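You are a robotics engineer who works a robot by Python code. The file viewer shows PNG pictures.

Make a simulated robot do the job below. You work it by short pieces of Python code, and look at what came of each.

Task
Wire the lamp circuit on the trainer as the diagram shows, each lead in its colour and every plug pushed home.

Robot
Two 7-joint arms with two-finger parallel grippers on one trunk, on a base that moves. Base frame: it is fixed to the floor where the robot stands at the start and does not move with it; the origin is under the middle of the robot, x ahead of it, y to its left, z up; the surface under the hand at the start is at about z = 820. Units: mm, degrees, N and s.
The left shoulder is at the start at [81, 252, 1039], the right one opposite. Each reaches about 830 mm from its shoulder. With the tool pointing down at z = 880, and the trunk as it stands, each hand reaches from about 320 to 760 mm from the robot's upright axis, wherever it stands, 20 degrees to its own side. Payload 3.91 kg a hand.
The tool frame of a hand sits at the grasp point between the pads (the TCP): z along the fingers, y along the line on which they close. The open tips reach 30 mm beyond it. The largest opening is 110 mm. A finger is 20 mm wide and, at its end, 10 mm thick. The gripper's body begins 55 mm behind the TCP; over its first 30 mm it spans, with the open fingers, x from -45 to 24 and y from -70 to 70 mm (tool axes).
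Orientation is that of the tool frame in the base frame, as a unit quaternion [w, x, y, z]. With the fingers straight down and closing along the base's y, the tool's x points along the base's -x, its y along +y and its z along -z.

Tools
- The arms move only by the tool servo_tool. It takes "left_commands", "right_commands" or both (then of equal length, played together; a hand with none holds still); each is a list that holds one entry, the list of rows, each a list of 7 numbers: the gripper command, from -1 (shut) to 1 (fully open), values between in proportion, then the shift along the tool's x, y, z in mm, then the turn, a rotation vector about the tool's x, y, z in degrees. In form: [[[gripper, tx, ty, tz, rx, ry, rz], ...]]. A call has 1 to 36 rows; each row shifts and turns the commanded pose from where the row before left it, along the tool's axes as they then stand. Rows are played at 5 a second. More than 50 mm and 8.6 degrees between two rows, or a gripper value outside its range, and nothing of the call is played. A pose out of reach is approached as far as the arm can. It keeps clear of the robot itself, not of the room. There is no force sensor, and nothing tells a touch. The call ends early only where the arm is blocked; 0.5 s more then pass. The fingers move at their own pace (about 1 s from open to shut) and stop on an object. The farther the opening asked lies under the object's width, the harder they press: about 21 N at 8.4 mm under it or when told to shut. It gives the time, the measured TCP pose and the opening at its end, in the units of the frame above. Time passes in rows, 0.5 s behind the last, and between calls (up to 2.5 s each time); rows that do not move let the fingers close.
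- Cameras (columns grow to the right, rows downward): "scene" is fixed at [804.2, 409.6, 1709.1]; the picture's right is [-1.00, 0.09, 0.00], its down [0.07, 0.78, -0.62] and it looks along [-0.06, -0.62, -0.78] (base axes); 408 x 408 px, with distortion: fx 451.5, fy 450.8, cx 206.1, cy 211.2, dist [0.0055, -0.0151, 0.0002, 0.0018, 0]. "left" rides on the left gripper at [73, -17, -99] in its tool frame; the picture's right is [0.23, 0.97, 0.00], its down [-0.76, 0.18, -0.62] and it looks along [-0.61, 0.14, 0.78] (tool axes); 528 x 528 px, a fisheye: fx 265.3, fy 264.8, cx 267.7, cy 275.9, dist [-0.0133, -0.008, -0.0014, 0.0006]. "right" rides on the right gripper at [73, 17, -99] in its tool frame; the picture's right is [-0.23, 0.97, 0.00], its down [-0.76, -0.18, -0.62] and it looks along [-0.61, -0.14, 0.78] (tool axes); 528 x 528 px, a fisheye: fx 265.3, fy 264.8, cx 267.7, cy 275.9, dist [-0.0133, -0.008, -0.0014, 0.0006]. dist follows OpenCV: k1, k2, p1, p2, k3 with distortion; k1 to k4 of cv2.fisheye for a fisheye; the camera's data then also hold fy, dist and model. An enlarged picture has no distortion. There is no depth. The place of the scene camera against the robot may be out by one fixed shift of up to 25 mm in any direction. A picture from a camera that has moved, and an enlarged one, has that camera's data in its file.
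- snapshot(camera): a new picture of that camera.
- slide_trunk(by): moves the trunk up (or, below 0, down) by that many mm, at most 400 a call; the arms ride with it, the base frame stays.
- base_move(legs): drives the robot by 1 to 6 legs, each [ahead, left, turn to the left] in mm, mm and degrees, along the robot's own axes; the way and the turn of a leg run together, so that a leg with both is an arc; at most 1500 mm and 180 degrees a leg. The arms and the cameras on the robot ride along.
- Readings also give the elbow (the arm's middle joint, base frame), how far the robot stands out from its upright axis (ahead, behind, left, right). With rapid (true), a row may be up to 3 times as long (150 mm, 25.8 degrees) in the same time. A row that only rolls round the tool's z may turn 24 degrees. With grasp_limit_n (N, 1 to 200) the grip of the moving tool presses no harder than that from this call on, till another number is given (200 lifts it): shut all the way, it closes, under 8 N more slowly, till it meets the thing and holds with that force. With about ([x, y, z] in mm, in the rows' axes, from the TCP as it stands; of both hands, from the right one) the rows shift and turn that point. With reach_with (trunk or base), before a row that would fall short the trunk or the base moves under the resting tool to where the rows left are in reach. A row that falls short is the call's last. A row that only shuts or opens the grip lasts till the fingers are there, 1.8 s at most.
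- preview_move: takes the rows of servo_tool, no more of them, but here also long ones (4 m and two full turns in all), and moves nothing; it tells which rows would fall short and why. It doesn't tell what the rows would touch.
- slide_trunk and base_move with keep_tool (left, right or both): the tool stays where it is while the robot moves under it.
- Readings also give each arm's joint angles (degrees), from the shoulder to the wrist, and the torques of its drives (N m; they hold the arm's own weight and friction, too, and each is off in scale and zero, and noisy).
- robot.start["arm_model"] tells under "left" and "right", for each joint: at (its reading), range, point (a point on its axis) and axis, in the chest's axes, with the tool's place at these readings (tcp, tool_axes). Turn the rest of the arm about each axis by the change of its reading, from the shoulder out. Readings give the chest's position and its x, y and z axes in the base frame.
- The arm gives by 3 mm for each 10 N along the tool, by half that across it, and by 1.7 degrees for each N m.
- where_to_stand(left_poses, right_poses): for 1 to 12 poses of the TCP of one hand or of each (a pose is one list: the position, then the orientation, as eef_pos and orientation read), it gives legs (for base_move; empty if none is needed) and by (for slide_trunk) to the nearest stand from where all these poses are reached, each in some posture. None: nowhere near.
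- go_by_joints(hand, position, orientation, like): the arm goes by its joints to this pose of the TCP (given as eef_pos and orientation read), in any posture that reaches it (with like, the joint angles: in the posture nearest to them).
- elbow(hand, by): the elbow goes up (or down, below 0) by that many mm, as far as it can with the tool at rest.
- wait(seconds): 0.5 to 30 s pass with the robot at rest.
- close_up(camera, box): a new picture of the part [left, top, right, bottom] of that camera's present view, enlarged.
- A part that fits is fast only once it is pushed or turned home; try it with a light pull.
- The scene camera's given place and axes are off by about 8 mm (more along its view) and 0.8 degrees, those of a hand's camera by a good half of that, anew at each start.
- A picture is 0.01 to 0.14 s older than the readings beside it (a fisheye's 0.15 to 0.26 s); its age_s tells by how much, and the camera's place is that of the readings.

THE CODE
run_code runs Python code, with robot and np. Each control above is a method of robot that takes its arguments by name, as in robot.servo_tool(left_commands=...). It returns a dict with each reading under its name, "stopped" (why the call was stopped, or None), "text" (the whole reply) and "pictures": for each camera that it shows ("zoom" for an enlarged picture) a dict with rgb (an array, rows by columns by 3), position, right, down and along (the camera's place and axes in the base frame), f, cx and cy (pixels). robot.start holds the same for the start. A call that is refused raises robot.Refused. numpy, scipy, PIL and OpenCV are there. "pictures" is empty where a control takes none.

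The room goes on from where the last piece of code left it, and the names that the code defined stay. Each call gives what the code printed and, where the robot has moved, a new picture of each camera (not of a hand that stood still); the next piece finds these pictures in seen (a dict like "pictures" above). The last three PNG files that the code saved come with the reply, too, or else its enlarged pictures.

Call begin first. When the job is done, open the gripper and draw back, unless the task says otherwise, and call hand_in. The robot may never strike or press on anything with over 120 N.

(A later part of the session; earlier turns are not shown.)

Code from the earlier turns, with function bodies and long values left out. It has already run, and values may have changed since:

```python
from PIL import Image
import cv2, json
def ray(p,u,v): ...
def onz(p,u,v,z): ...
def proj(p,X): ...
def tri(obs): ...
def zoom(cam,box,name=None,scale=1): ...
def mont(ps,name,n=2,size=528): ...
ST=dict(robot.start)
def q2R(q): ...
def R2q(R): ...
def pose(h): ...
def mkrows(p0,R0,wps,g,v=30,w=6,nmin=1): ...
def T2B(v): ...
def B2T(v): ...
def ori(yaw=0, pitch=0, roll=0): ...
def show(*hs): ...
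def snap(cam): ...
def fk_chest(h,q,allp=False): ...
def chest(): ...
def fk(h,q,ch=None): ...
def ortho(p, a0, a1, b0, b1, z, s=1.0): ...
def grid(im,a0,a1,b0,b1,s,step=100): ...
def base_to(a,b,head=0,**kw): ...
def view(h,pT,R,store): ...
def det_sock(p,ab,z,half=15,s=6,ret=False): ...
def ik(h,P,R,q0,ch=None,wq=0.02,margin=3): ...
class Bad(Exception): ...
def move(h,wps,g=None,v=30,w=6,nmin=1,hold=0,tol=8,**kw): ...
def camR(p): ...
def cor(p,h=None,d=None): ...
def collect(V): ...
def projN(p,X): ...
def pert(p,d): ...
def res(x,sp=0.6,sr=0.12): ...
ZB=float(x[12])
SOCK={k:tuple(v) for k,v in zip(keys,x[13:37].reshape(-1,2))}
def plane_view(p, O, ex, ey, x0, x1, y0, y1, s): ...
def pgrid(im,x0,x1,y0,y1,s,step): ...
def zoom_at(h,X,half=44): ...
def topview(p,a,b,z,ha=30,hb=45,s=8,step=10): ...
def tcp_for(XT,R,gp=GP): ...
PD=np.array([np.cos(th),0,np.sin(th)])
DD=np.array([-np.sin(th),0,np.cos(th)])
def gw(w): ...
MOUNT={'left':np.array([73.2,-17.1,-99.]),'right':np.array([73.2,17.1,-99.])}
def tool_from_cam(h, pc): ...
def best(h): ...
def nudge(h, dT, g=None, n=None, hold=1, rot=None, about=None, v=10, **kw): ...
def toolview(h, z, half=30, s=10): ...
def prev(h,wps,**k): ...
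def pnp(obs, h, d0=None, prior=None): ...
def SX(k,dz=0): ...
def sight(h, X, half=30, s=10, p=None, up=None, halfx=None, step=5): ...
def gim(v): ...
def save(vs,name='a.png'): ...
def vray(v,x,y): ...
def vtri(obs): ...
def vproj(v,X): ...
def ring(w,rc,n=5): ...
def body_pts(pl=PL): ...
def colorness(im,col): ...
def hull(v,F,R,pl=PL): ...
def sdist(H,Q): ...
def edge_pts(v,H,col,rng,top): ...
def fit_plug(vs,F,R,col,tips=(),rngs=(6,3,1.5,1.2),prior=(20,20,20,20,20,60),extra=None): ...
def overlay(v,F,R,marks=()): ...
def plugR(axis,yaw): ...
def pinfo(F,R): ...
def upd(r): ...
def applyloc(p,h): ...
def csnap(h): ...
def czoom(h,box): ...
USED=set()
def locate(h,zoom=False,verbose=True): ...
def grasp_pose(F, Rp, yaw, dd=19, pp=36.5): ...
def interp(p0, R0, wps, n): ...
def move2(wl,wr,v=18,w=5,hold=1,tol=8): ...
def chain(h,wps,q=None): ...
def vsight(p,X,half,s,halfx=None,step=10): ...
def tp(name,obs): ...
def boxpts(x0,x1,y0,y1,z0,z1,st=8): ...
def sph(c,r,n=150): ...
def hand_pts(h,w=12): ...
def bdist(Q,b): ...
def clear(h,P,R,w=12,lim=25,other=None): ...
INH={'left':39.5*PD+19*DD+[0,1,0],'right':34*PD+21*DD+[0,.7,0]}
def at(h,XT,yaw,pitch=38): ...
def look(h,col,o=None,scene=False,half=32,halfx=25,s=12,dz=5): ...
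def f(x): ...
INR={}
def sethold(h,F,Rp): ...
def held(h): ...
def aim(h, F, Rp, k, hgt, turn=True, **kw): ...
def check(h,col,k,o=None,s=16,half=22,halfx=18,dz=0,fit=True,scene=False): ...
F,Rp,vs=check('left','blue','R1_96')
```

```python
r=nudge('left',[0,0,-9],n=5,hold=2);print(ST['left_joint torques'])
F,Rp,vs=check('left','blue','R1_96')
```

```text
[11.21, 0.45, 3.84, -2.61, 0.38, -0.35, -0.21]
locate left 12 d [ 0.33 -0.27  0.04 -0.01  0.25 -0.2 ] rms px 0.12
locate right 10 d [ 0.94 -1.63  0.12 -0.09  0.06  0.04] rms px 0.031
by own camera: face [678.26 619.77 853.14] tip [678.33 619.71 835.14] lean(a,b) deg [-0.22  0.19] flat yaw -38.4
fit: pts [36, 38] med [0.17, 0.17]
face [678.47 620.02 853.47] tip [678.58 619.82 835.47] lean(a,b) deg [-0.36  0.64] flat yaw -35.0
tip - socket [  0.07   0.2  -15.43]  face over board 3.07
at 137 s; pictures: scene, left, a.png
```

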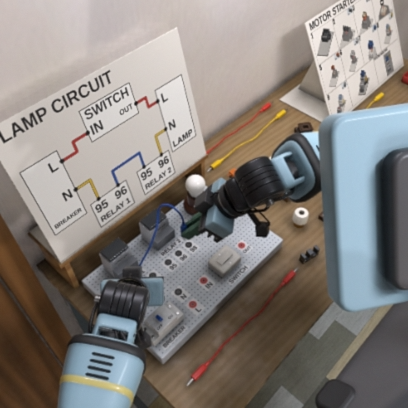

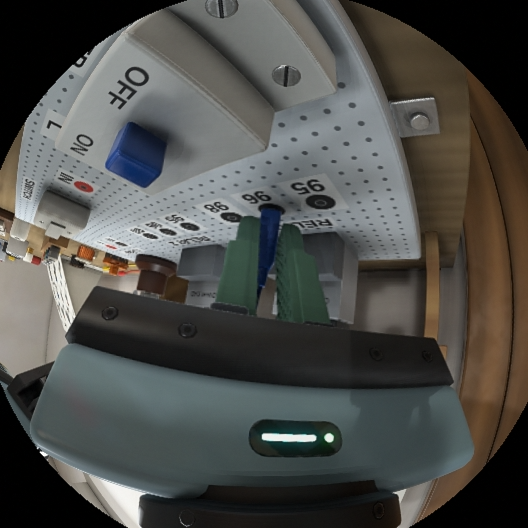

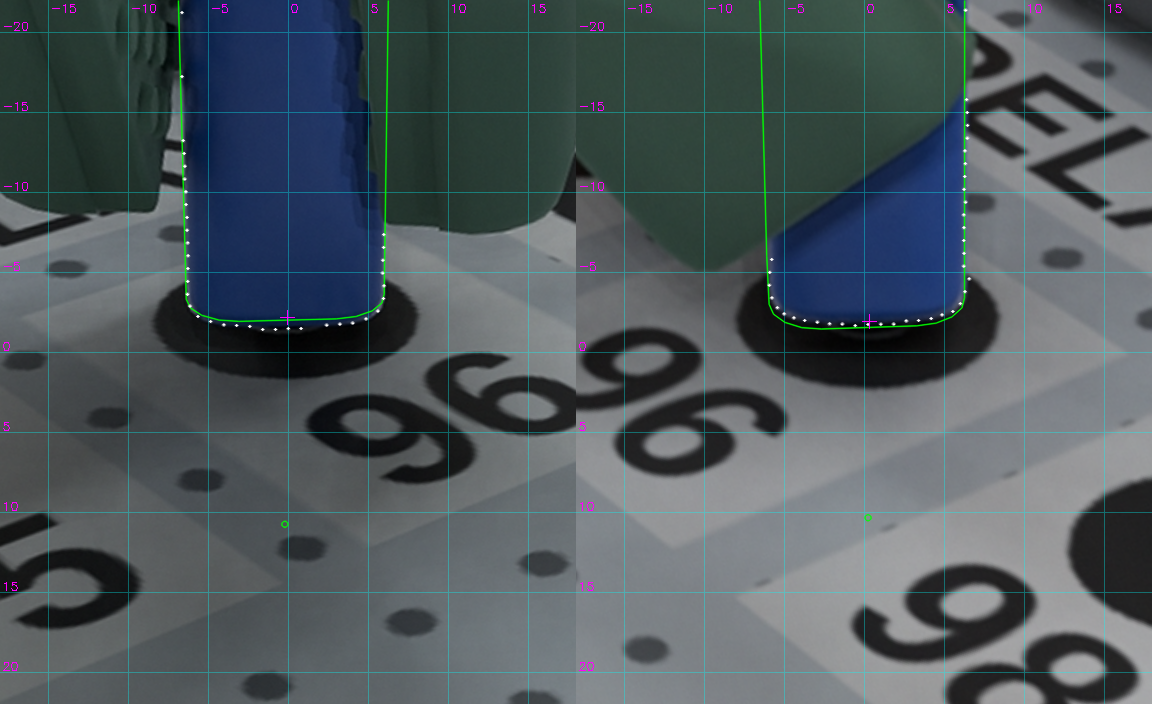

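```python
def gap(h):
    locate(h,True,False);F,Rp=held(h);return round(F[2]-ZB,2)
for i in range(2):
    r=nudge('left',[0,0,-3],n=3,hold=2);print(ST['left_joint torques'],gap('left'),ST['left_gripper_width'])
    if gap('left')<1: break
F,Rp,vs=check('left','blue','R1_96')
```

```text
[10.07, 1.24, 2.77, -2.17, 0.6, -0.65, -0.23] 0.31 11.9
locate left 12 d [ 0.77 -0.21 -0.94  0.03  0.17 -0.16] rms px 0.069
locate right 10 d [ 0.97 -1.38 -0.7  -0.01  0.14  0.04] rms px 0.036
by own camera: face [678.16 619.75 850.71] tip [678.25 619.7  832.71] lean(a,b) deg [-0.27  0.16] flat yaw -38.3
fit: pts [38, 39] med [0.1, 0.08]
face [678.49 619.93 849.9 ] tip [678.6  619.83 831.9 ] lean(a,b) deg [-0.33  0.31] flat yaw -35.1
tip - socket [  0.08   0.22 -19.01]  face over board -0.51
at 138 s; pictures: scene, a.png
```

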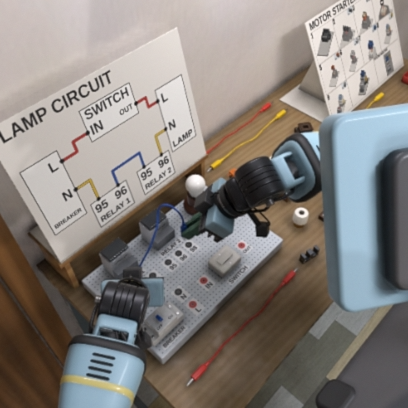

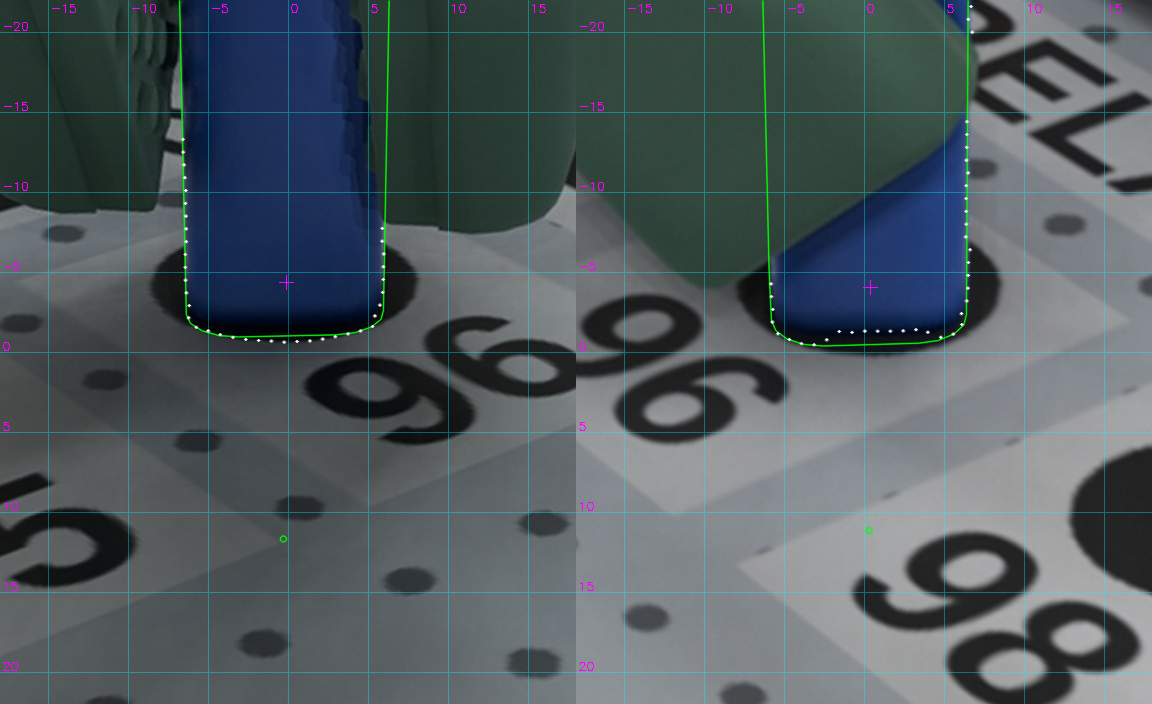

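```python
for dz in (-2,5,4,2,1.5):
    r=nudge('left',[0,0,dz],n=3,hold=2);print(dz,ST['left_joint torques'],gap('left'),ST['left_gripper_width'])
F,Rp,vs=check('left','blue','R1_96',fit=False)
```

```text
-2 [8.11, 0.36, 1.44, -1.37, 0.83, -0.92, -0.22] 0.25 11.5
5 [13.27, -0.83, 4.77, -1.98, 0.52, 0.1, -0.18] 0.28 11.5
4 [15.52, 0.99, 6.62, -2.46, 0.3, 0.2, -0.26] 0.25 11.5
2 [19.04, 0.86, 9.13, -2.72, 0.02, 1.0, -0.24] 0.3 11.5
1.5 [22.53, 0.13, 11.67, -2.26, 0.04, 2.01, -0.21] 0.36 11.5
locate left 12 d [ 0.95 -0.63 -0.23 -0.16  0.24 -0.15] rms px 0.07
locate right 10 d [ 0.18 -1.38 -1.   -0.01  0.07  0.16] rms px 0.05
by own camera: face [678.49 619.48 850.77] tip [678.3  619.62 832.77] lean(a,b) deg [ 0.63 -0.43] flat yaw -38.3
tip - socket [ -0.23   0.01 -18.13]  face over board 0.36
at 143 s; pictures: scene, a.png
```

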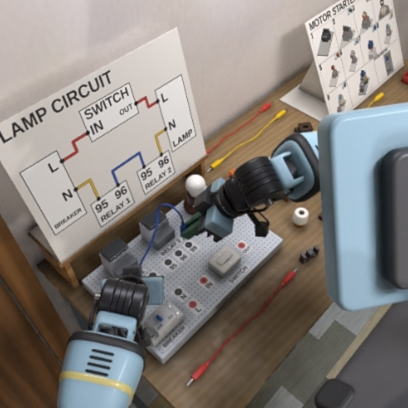

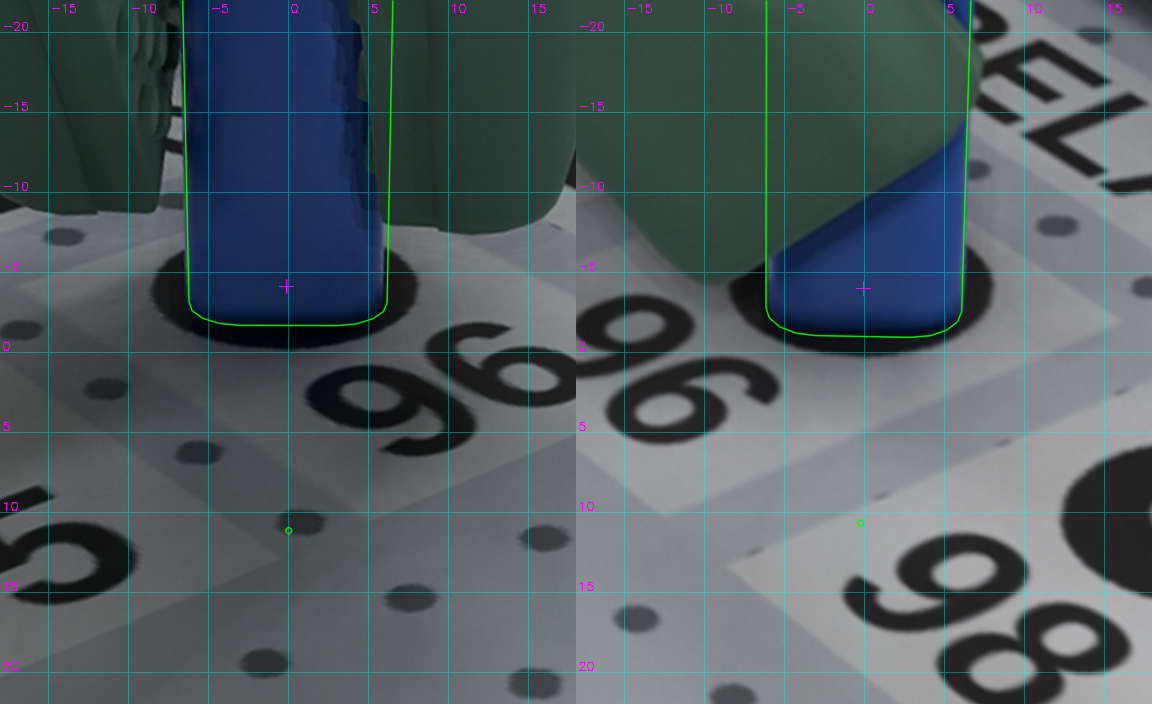

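```python
def release(h,w=24,back=45,up=25):
    nudge(h,[0,0,0],g=gw(w),hold=4);P,R=pose(h);c=B2T(R@DD);c[2]=0
    nudge(h,-c*back*0.5+[0,0,up*0.3],v=8,hold=0);nudge(h,-c*back*0.5+[0,0,up*0.7],v=10,hold=1)
def observer(h,XT,az,dist=250,hgt=115,pitch=50):
    R=ori(az,pitch);C=T2B(np.array(XT,float)-dist*np.array([np.cos(np.radians(az)),np.sin(np.radians(az)),0]));C[2]=XT[2]+hgt
    return C-R@MOUNT[h],R
nudge('left',[0,0,-3.5],n=2)
release('left');USED.add('R1_96');show()
Ob=observer('left',[*SOCK['R2_95'],ZB],-55,270,125);Bf=at('right',[*SOCK['R2_95'],ZB],35);B2=at('right',[*SOCK['R2_95'],ZB+40],35)
print(B2T(Ob[0]),clear('left',*Ob,other=Bf),clear('right',*Bf));chain('left',[Ob]);chain('right',[B2,Bf])
```

```text
left pT [632.16 666.36 912.  ] z [ 0.44 -0.45 -0.77] x [-0.55  0.54 -0.63] w 23.6 q [122  54 -86 109  83 -55  14] elb [ 353.  991. 1044.]
right pT [645.88 488.22 958.6 ] z [ 0.5   0.36 -0.79] x [-0.65 -0.45 -0.62] w 10.9 q [ 126   22  -82   96 -111   69 -138] elb [ 441.  139. 1059.]
t 147.3 baseT [ 43.84 487.61] -0.4 trunk [-304.0, 211.0] out [632.0, 315.0, 572.0, 412.0] chestT [ 107.97  488.   1054.7 ]
[608.11 671.45 967.84] ['other hand 58'] ['fing-board 3', 'fing-rel2 24', 'cam-switch 23']
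left [121  61 -79 113  95 -49  -3] 0.0 0.0
right [ 123   15  -84   89 -115   66 -137] 0.0 0.0
right [ 120   15  -87   89 -119   63 -136] 0.0 0.0
at 147 s; pictures: scene, left
```

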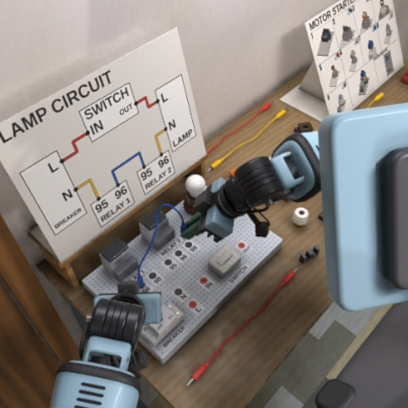

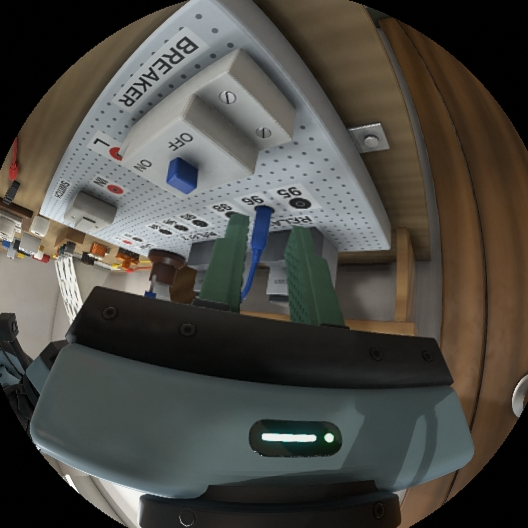

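```python
move('left',Ob,g=gw(80),v=15)
move('right',B2,v=12,hold=2)
INR['right']=np.array([DD,np.cross(-PD,DD),-PD]).T
def measure(h,col,o=None,scene=False):
    vs,P,R=look(h,col,o,scene,half=30,halfx=22,s=12,dz=8)
    F,Rp=fit_plug(vs,P+R@INH[h],R@np.array([DD,np.cross(-PD,DD),-PD]).T,col,rngs=(4,2.5,1.5,1.0,1.0),prior=(5,5,5,1.5,4,3));pinfo(F,Rp)
    sethold(h,F,Rp);save([overlay(v,F,Rp) for v in vs]);return F,Rp,vs
F,Rp,vs=measure('right','blue')
```

```text
locate right 9 d [ 1.47 -1.37 -1.18 -0.15 -0.11  0.1 ] rms px 0.096
locate left 11 d [ 1.02 -0.76 -0.44 -0.14  0.11 -0.21] rms px 0.098
fit: pts [40, 71] med [0.04, 0.04]
face [682.56 542.33 890.44] tip [682.68 542.6  872.44] lean(a,b) deg [-0.4  -0.85] flat yaw 35.8
in hand p,d,y 33.26783227167853 22.366180649552867 0.576746407375051 axis d,y deg -0.3136317089741615 -0.7040978228108751
at 150 s; pictures: scene, right, left, a.png
```

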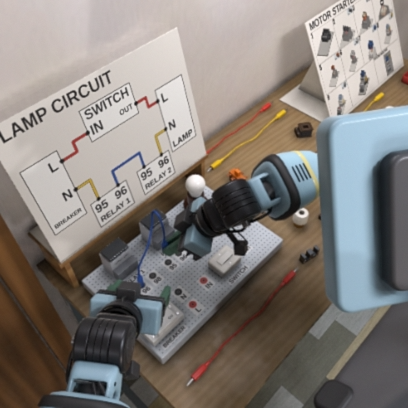

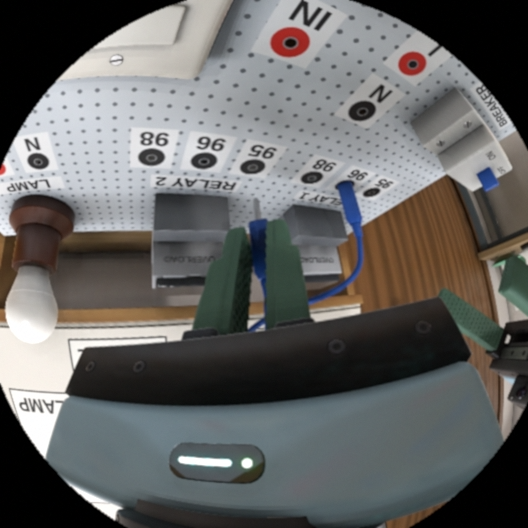

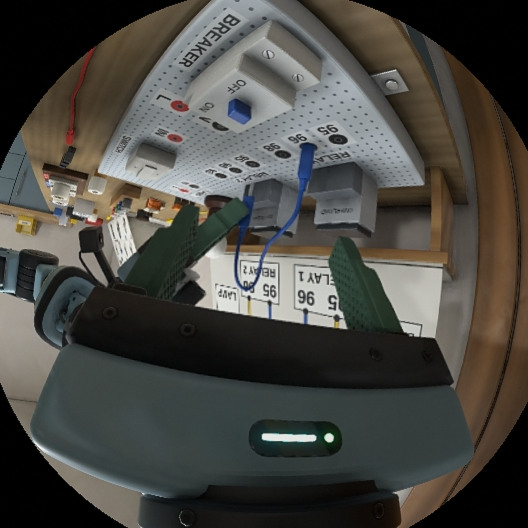

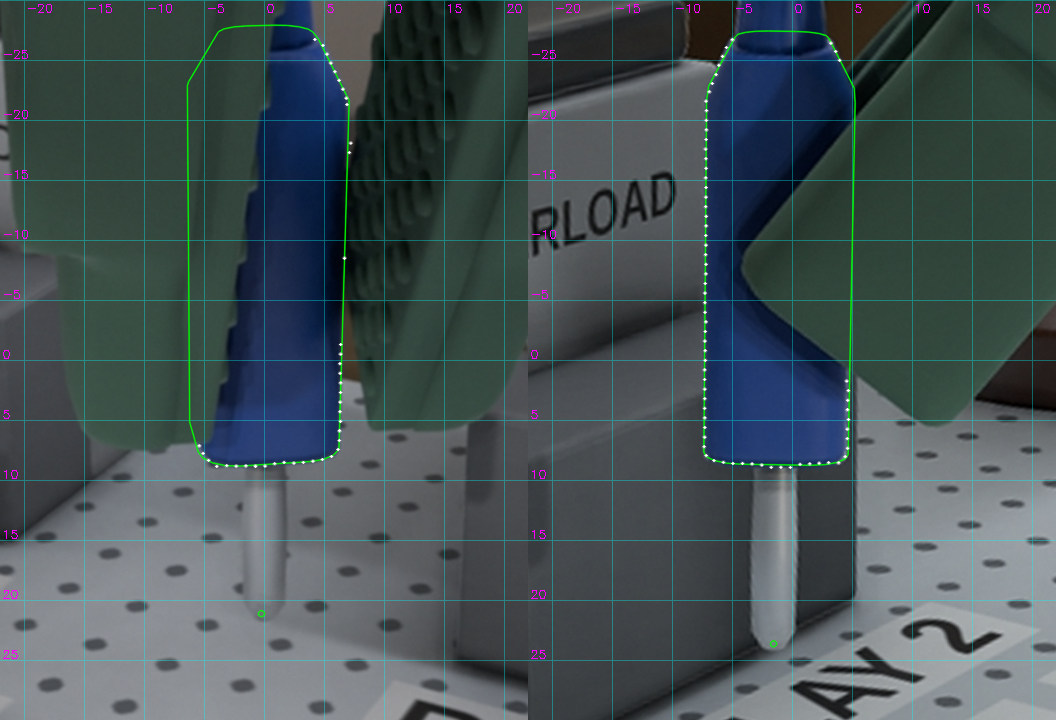

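```python
import io,contextlib
def quiet(f,*a,**k):
    with contextlib.redirect_stdout(io.StringIO()): return f(*a,**k)
def align(h,col,k,F,Rp,o=None,scene=False,n=5):
    aim(h,F,Rp,k,6,hold=2,v=7)
    for i in range(n):
        F,Rp,vs=quiet(check,h,col,k,o,scene=scene);Fo,Ro=held(h)
        e=B2T(F-18.5*Rp[:,2]-SX(k));eo=B2T(Fo-18.5*Ro[:,2]-SX(k));lean=np.degrees(B2T(Ro[:,2])[:2])
        print(i,'two views',e,'own',eo,'lean',lean,np.degrees(B2T(Rp[:,2])[:2]),[len(v['Q']) for v in vs])
        if np.linalg.norm(e-eo)>2: print('views disagree');break
        if np.hypot(*e[:2])<0.4 and e[2]<4.5: break
        if i<n-1: nudge(h,[-e[0],-e[1],min(0,3-e[2]) if e[2]>2 else 2.5-e[2]],hold=2,n=2)
    return F,Rp,vs,e
F,Rp,vs,e=align('right','blue','R2_95',F,Rp)
```

```text
aim [ -4.2   -1.47 -15.54] [-0.85  0.4   0.  ]
0 two views [ 0.31 -0.06  6.68] own [0.15 0.11 6.82] lean [0.26 0.15] [-0.26  0.67] [30, 46]
1 two views [-0.45 -1.05  2.48] own [-0.79 -1.    2.78] lean [0.24 0.2 ] [-0.16  0.63] [31, 47]
2 two views [-0.36  0.41  2.98] own [-0.77  0.28  3.17] lean [0.28 0.17] [-0.07  0.17] [31, 47]
3 two views [-0.38  0.5   3.01] own [-0.79  0.38  3.22] lean [0.26 0.14] [-0.08  0.18] [30, 47]
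4 two views [ 0.56 -0.49  3.09] own [ 0.16 -0.61  3.28] lean [0.27 0.16] [-0.13  0.21] [31, 47]
at 155 s; pictures: scene, right, a.png
```

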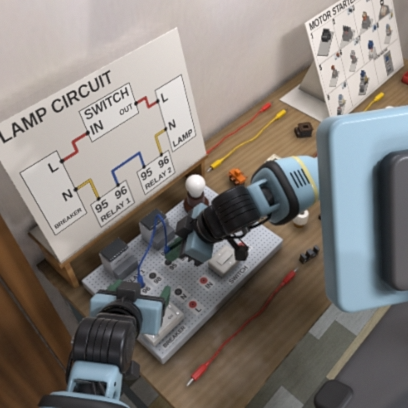

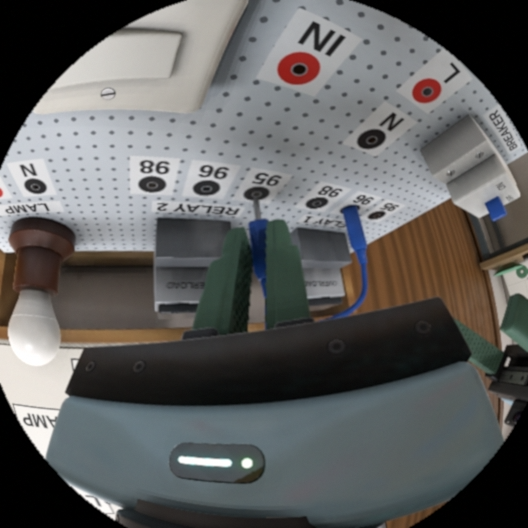

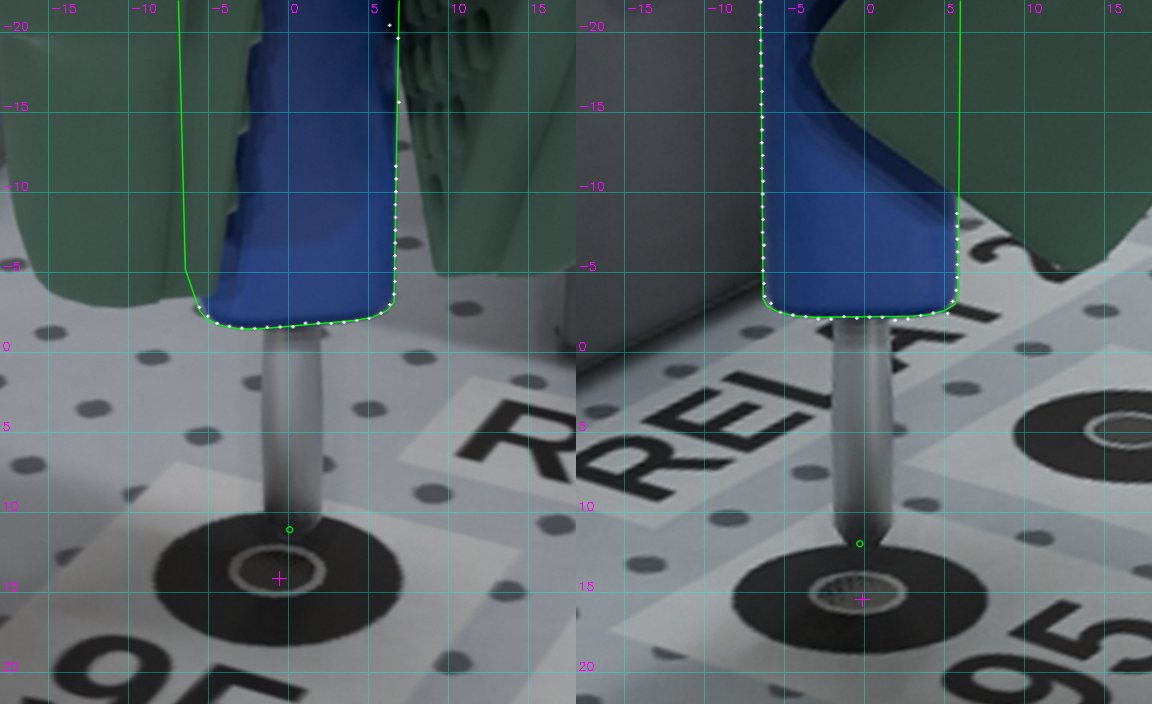

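```python
nudge('right',[-0.45,0.6,-1],hold=1)
nudge('right',[0,0,-7],n=4,hold=2);print(ST['right_joint torques'])
F,Rp,vs=check('right','blue','R2_95')
```

```text
[19.97, -0.3, 7.35, 0.84, -0.3, 0.05, -0.09]
locate right 9 d [-0.59 -1.44 -0.64  0.01 -0.04  0.15] rms px 0.127
locate left 11 d [ 0.81 -0.83 -0.24 -0.16  0.08 -0.23] rms px 0.111
by own camera: face [678.38 541.46 864.39] tip [678.32 541.43 846.39] lean(a,b) deg [0.18 0.08] flat yaw 35.7
fit: pts [32, 46] med [0.03, 0.04]
face [678.67 541.51 864.19] tip [678.67 541.51 846.19] lean(a,b) deg [-0.01  0.02] flat yaw 35.1
tip - socket [ 0.19  0.37 -4.71]  face over board 13.79
at 157 s; pictures: scene, right, a.png
```

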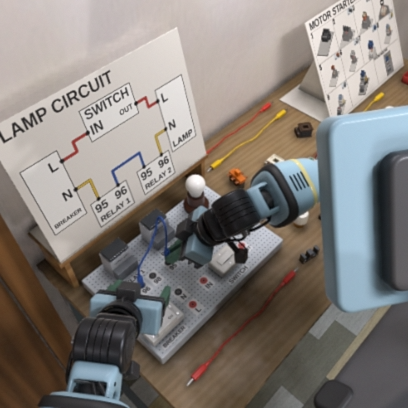

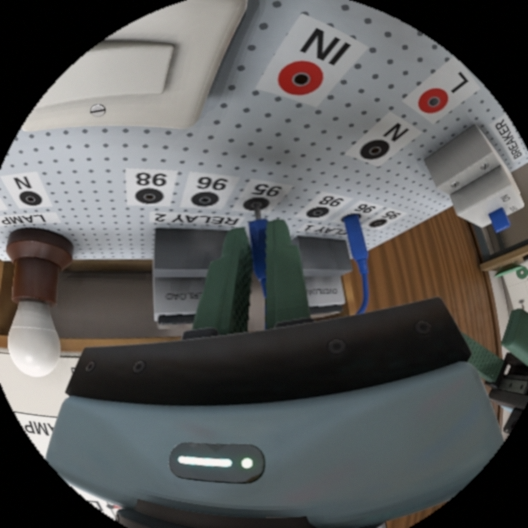

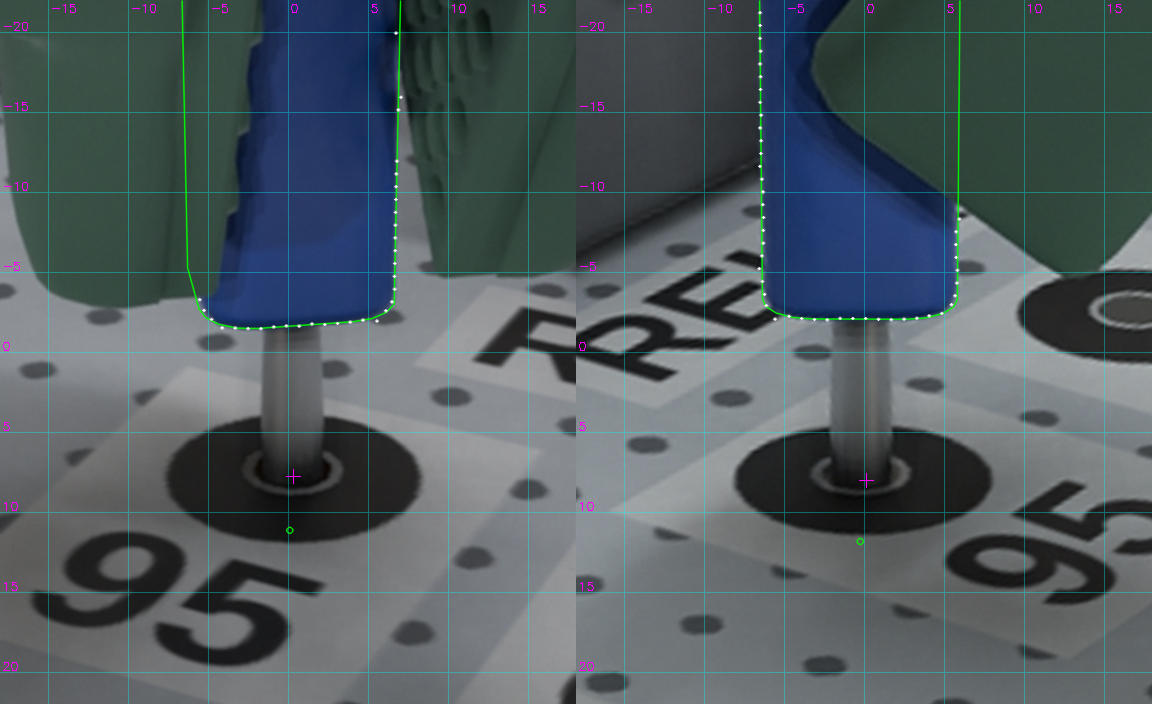

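```python
EXC={}
def push_home(h,maxexc=11):
    g0=gap(h);tot=0;t0=ST[h+'_joint torques'][0]
    for st in [g0-4,7,2.5,2,2,1.5,1.5]:
        if tot+st-g0>maxexc: break
        nudge(h,[0,0,-st],n=max(2,int(st/2)),hold=2);tot+=st;g=gap(h)
        print('down %.1f gap %.2f give %.1f dT1 %.1f w %.1f'%(tot,g,tot-(g0-g),ST[h+'_joint torques'][0]-t0,ST[h+'_gripper_width']))
        if g<0.75: break
    nudge(h,[0,0,-1],n=2,hold=2);tot+=1;g=gap(h);print('down %.1f gap %.2f dT1 %.1f'%(tot,g,ST[h+'_joint torques'][0]-t0))
    EXC[h]=(tot-(g0-g),t0)
push_home('right')
F,Rp,vs=check('right','blue','R2_95',fit=False)
```

```text
down 10.0 gap 6.46 give 2.5 dT1 -2.3 w 10.9
down 17.0 gap 1.90 give 4.9 dT1 -4.9 w 10.9
down 19.5 gap 0.30 give 5.8 dT1 -6.2 w 10.9
down 20.5 gap 0.30 dT1 -5.5
locate right 7 d [ 1.35 -0.07 -0.27  0.05  0.06  0.21] rms px 0.033
locate left 7 d [-0.03 -1.86 -0.68 -0.07  0.12 -0.33] rms px 0.098
by own camera: face [678.26 541.51 850.71] tip [678.38 541.54 832.71] lean(a,b) deg [-0.39 -0.1 ] flat yaw 35.6
tip - socket [ -0.09   0.41 -18.2 ]  face over board 0.3
at 161 s; pictures: scene, right, a.png
```

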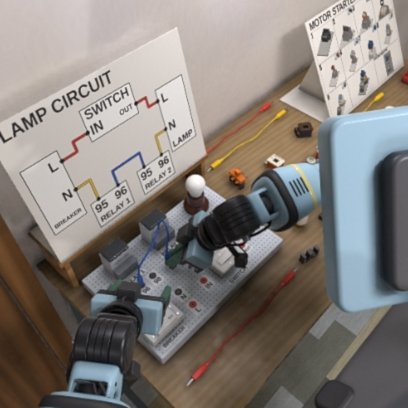

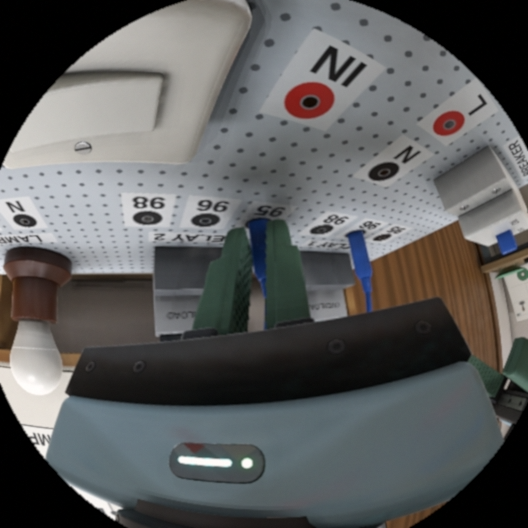

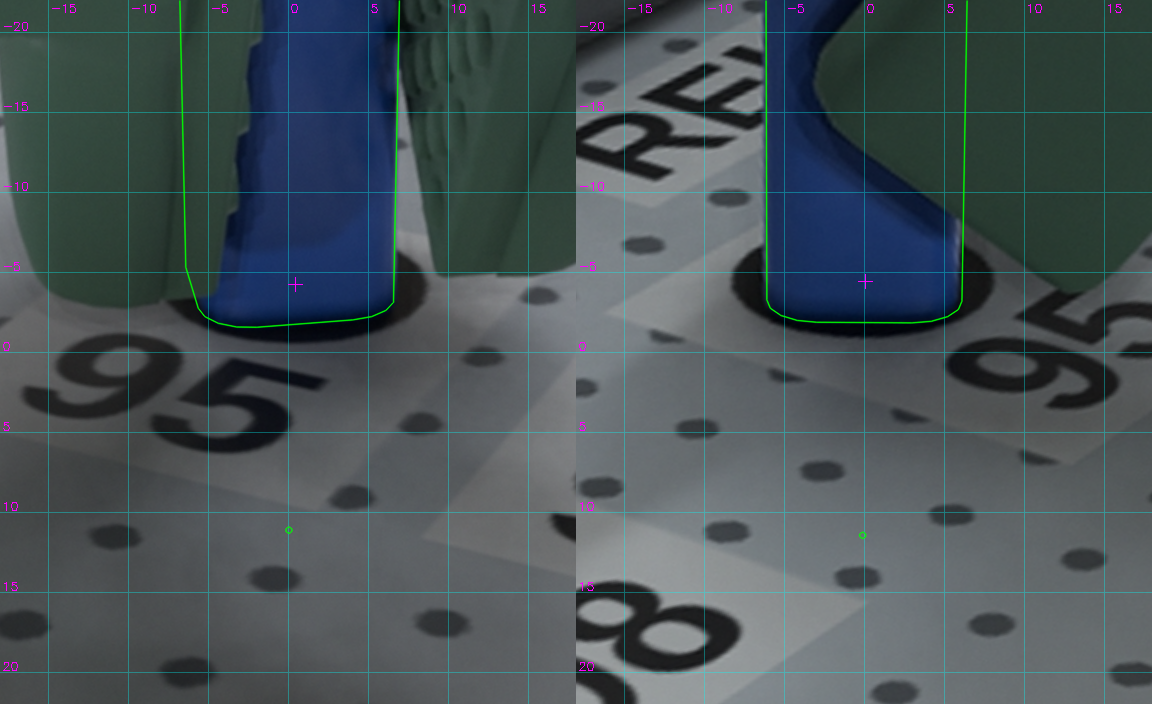

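```python
def pull_test(h):
    give,t0=EXC[h];nudge(h,[0,0,give-0.5],n=4,hold=2);up=0
    print('unloaded dT1 %.1f gap %.2f'%(ST[h+'_joint torques'][0]-t0,gap(h)))
    for i in range(4):
        if ST[h+'_joint torques'][0]-t0>3: break
        nudge(h,[0,0,1.2],n=2,hold=2);up+=1.2;g=gap(h);print('pull %.1f dT1 %.1f gap %.2f'%(up,ST[h+'_joint torques'][0]-t0,g))
        if g>0.9: print('NOT HELD');return False
    nudge(h,[0,0,-max(up,1.5)-0.5],n=2,hold=1);return True
if pull_test('right'):
    release('right');USED.add('R2_95')
    move2((T2B([520,720,1020]),ori(-40,38)),(T2B([540,400,1000]),ori(35,38)),v=20);show()
    z1=zoom('scene',[95,185,215,305],'a.png',2)
```

```text
unloaded dT1 -0.9 gap 0.28
pull 1.2 dT1 -0.6 gap 0.29
pull 2.4 dT1 2.1 gap 0.29
pull 3.6 dT1 3.7 gap 0.32
left pT [ 522.44  718.32 1018.5 ] z [ 0.47 -0.4  -0.79] x [-0.6   0.51 -0.62] w 79.7 q [136  70 -77 128  95 -71  22] elb [ 271. 1040. 1073.]
right pT [ 537.4   397.78 1000.6 ] z [ 0.51  0.35 -0.79] x [-0.65 -0.45 -0.62] w 23.9 q [ 130   41  -76  125 -104   78 -130] elb [ 385.   35. 1078.]
t 171.7 baseT [ 43.84 487.61] -0.4 trunk [-299.0, 215.0] out [528.0, 316.0, 624.0, 518.0] chestT [ 108.47  487.96 1049.4 ]
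at 172 s; pictures: scene, right, left, a.png
```

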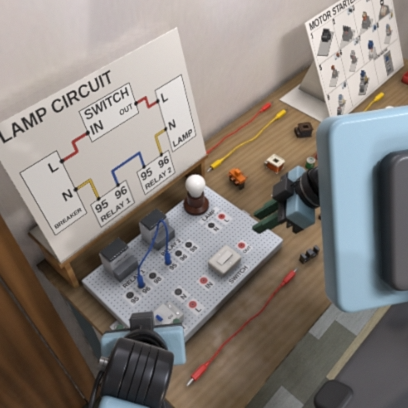

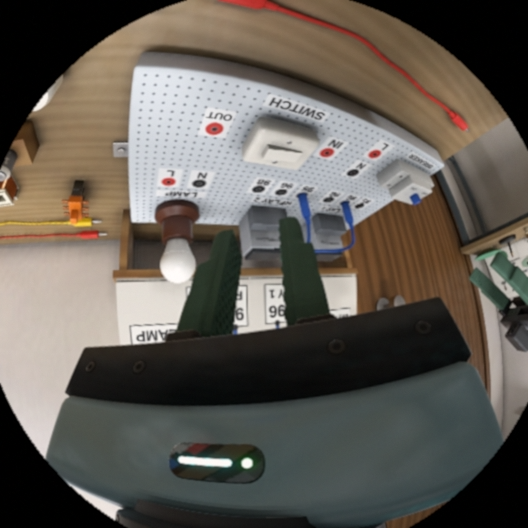

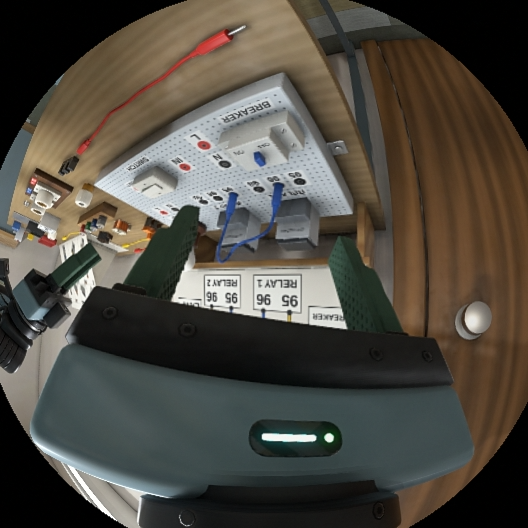

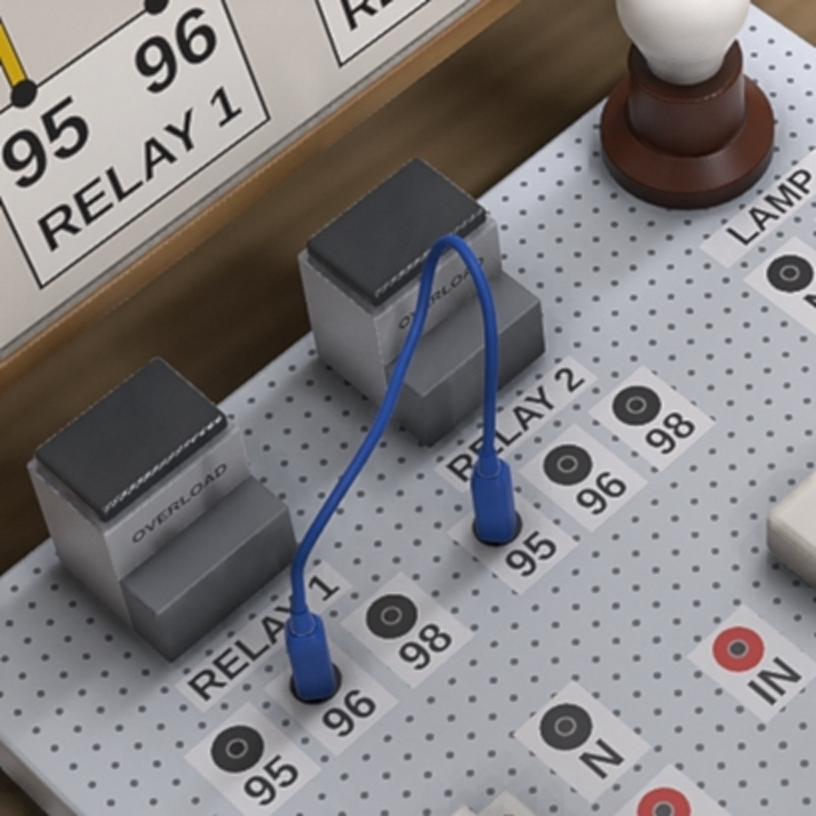

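```python
move('left',(T2B([430,780,1000]),ori(-125,30)),g=1,hold=2);show('left')
p=csnap('left')
Image.fromarray(pgrid(plane_view(p,T2B([0,560,0]),T2B([1,0,0]),np.array([0,0,-1.]),-200,500,-1150,-300,1.2),-200,500,-1150,-300,1.2,50)).save('a.png')
```

```text
left pT [ 429.28  781.49 1000.6 ] z [-0.29 -0.41 -0.87] x [ 0.5   0.71 -0.5 ] w 109.7 q [ 124   72  -70  115  130 -101  -71] elb [ 260. 1045. 1063.]
t 175.1 baseT [ 43.84 487.61] -0.4 trunk [-299.0, 215.0] out [527.0, 314.0, 632.0, 519.0] chestT [ 108.12  487.73 1058.6 ]
at 175 s; pictures: scene, left, a.png
```

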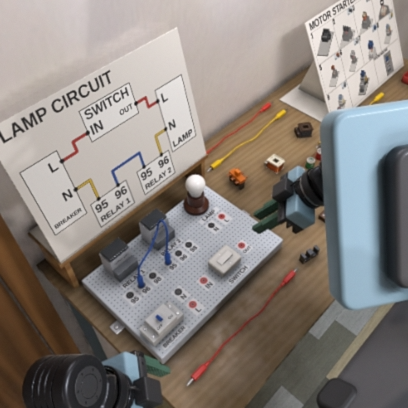

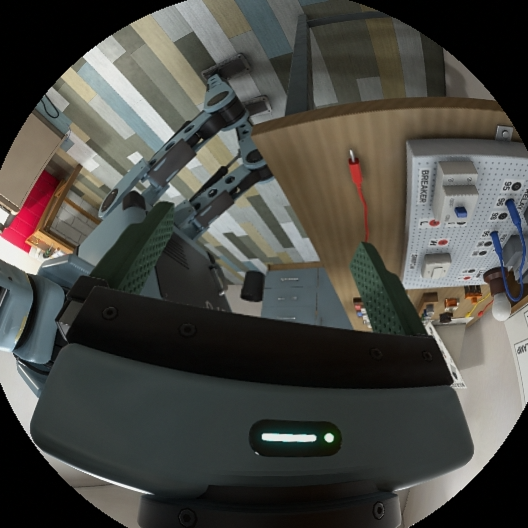

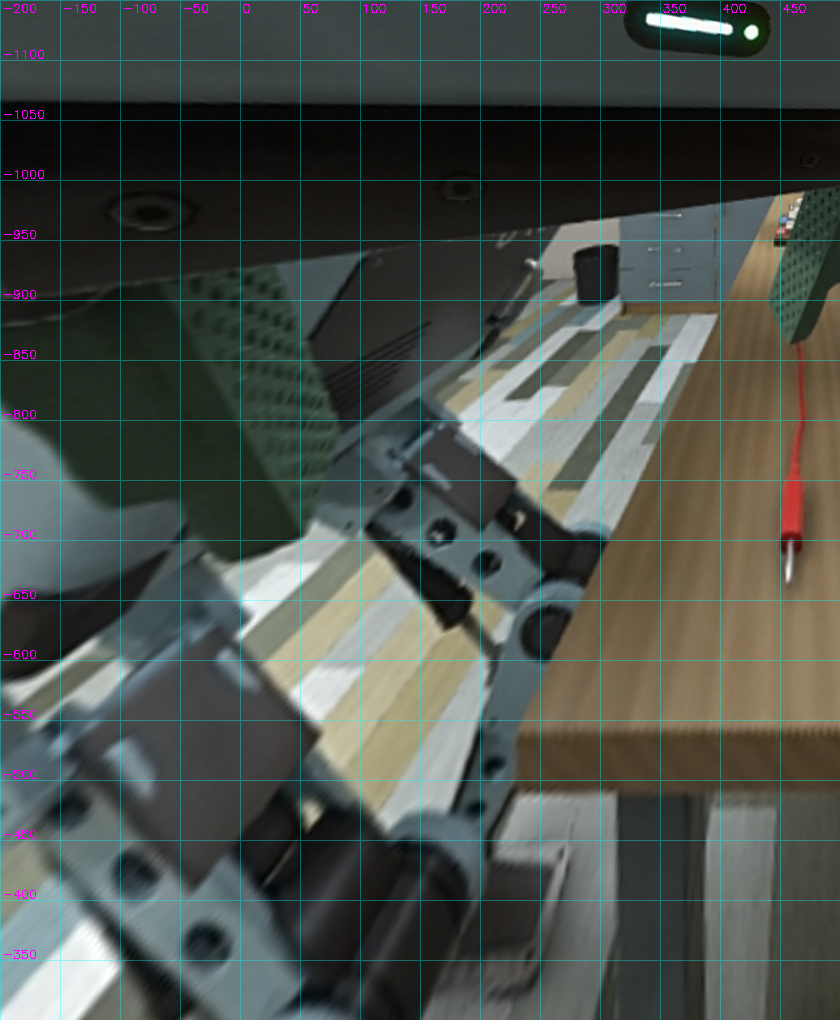

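```python
move2((T2B([430,800,1060]),ori(-40,30)),(T2B([520,330,1060]),ori(0,25)),v=25,w=7)
base_to(130,430);show()
move('right',(T2B([740,190,960]),ori(0,15)),g=1,hold=2);show('right')
pa=csnap('right')
```

```text
left pT [ 517.63  742.57 1059.8 ] z [ 0.38 -0.32 -0.87] x [-0.66  0.56 -0.5 ] w 109.7 q [128  84 -56 132 111 -89  14] elb [ 276. 1009. 1068.]
right pT [ 607.17  273.06 1059.1 ] z [ 0.42  0.   -0.91] x [-0.91 -0.   -0.42] w 23.9 q [ 139   39  -74  118  -91  102 -103] elb [ 468.  -12. 1131.]
t 179.8 baseT [131.99 430.98] -0.9 trunk [-310.0, 205.0] out [500.0, 314.0, 650.0, 510.0] chestT [ 195.1   429.19 1059.3 ]
right pT [740.82 192.55 959.4 ] z [ 0.26  0.   -0.97] x [-0.97  0.   -0.26] w 110.1 q [ 130   40  -83   91  -96   92 -131] elb [ 476.  -20. 1076.]
t 181.8 baseT [132.35 430.79] -0.9 trunk [-302.0, 213.0] out [640.0, 315.0, 651.0, 517.0] chestT [ 195.34  429.91 1052.5 ]
at 182 s; pictures: scene, right, left
```

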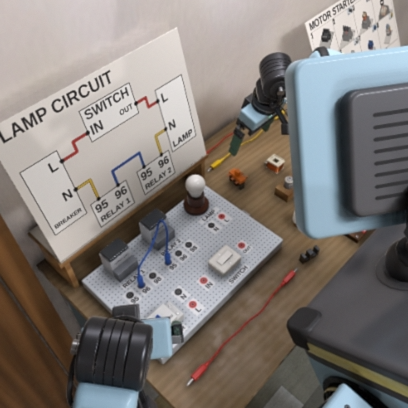

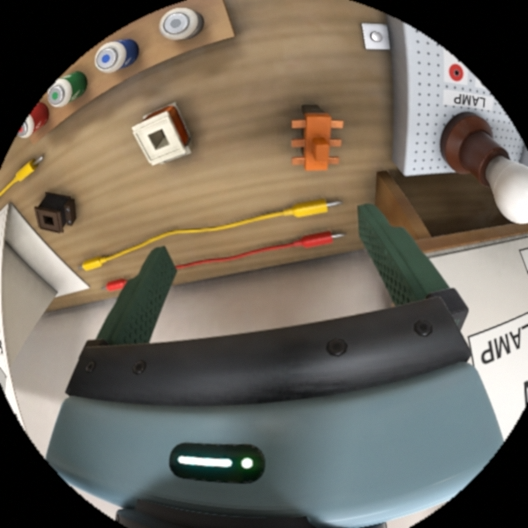

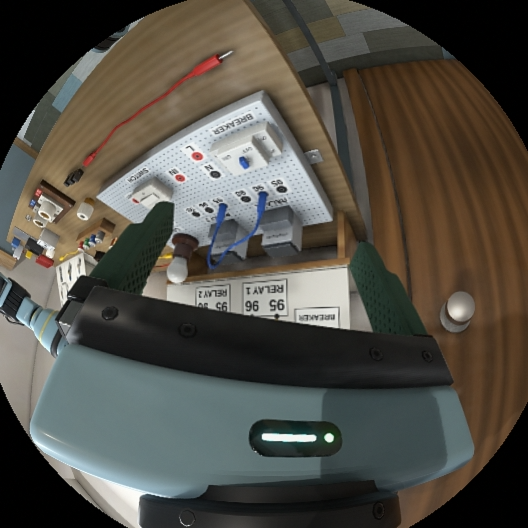

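```python
Image.fromarray(topview(pa,810,120,826,ha=130,hb=230,s=3,step=20)).save('a.png')
za=czoom('right',[270,170,390,290])
move('right',(T2B([740,110,960]),ori(30,20)),hold=2);show('right')
pb=csnap('right')
ims=[]
for aw in (905,935,965):
    r_=[plane_view(p,T2B([aw,0,0]),T2B([0,-1,0]),np.array([0,0,-1.]),-330,0,-960,-800,1.6) for p in (pa,pb)]
    g=[cv2.cvtColor(x,cv2.COLOR_RGB2GRAY).astype(np.float32) for x in r_]
    g=[np.clip((cv2.GaussianBlur(x,(0,0),1.5)-cv2.GaussianBlur(x,(0,0),12))*25+128,0,255).astype(np.uint8) for x in g]
    ims.append(np.hstack([np.dstack([x]*3) for x in g]+[r_[1]]))
Image.fromarray(np.vstack(ims)).save('b.png')
```

```text
right pT [736.78 109.   960.  ] z [ 0.3   0.16 -0.94] x [-0.82 -0.46 -0.35] w 110.1 q [ 122   53  -71   91  -94   88 -172] elb [ 429.  -74. 1046.]
t 184.7 baseT [132.35 430.79] -0.9 trunk [-302.0, 213.0] out [658.0, 315.0, 650.0, 576.0] chestT [ 195.28  429.84 1051.  ]
at 185 s; pictures: scene, right, a.png, b.png
```

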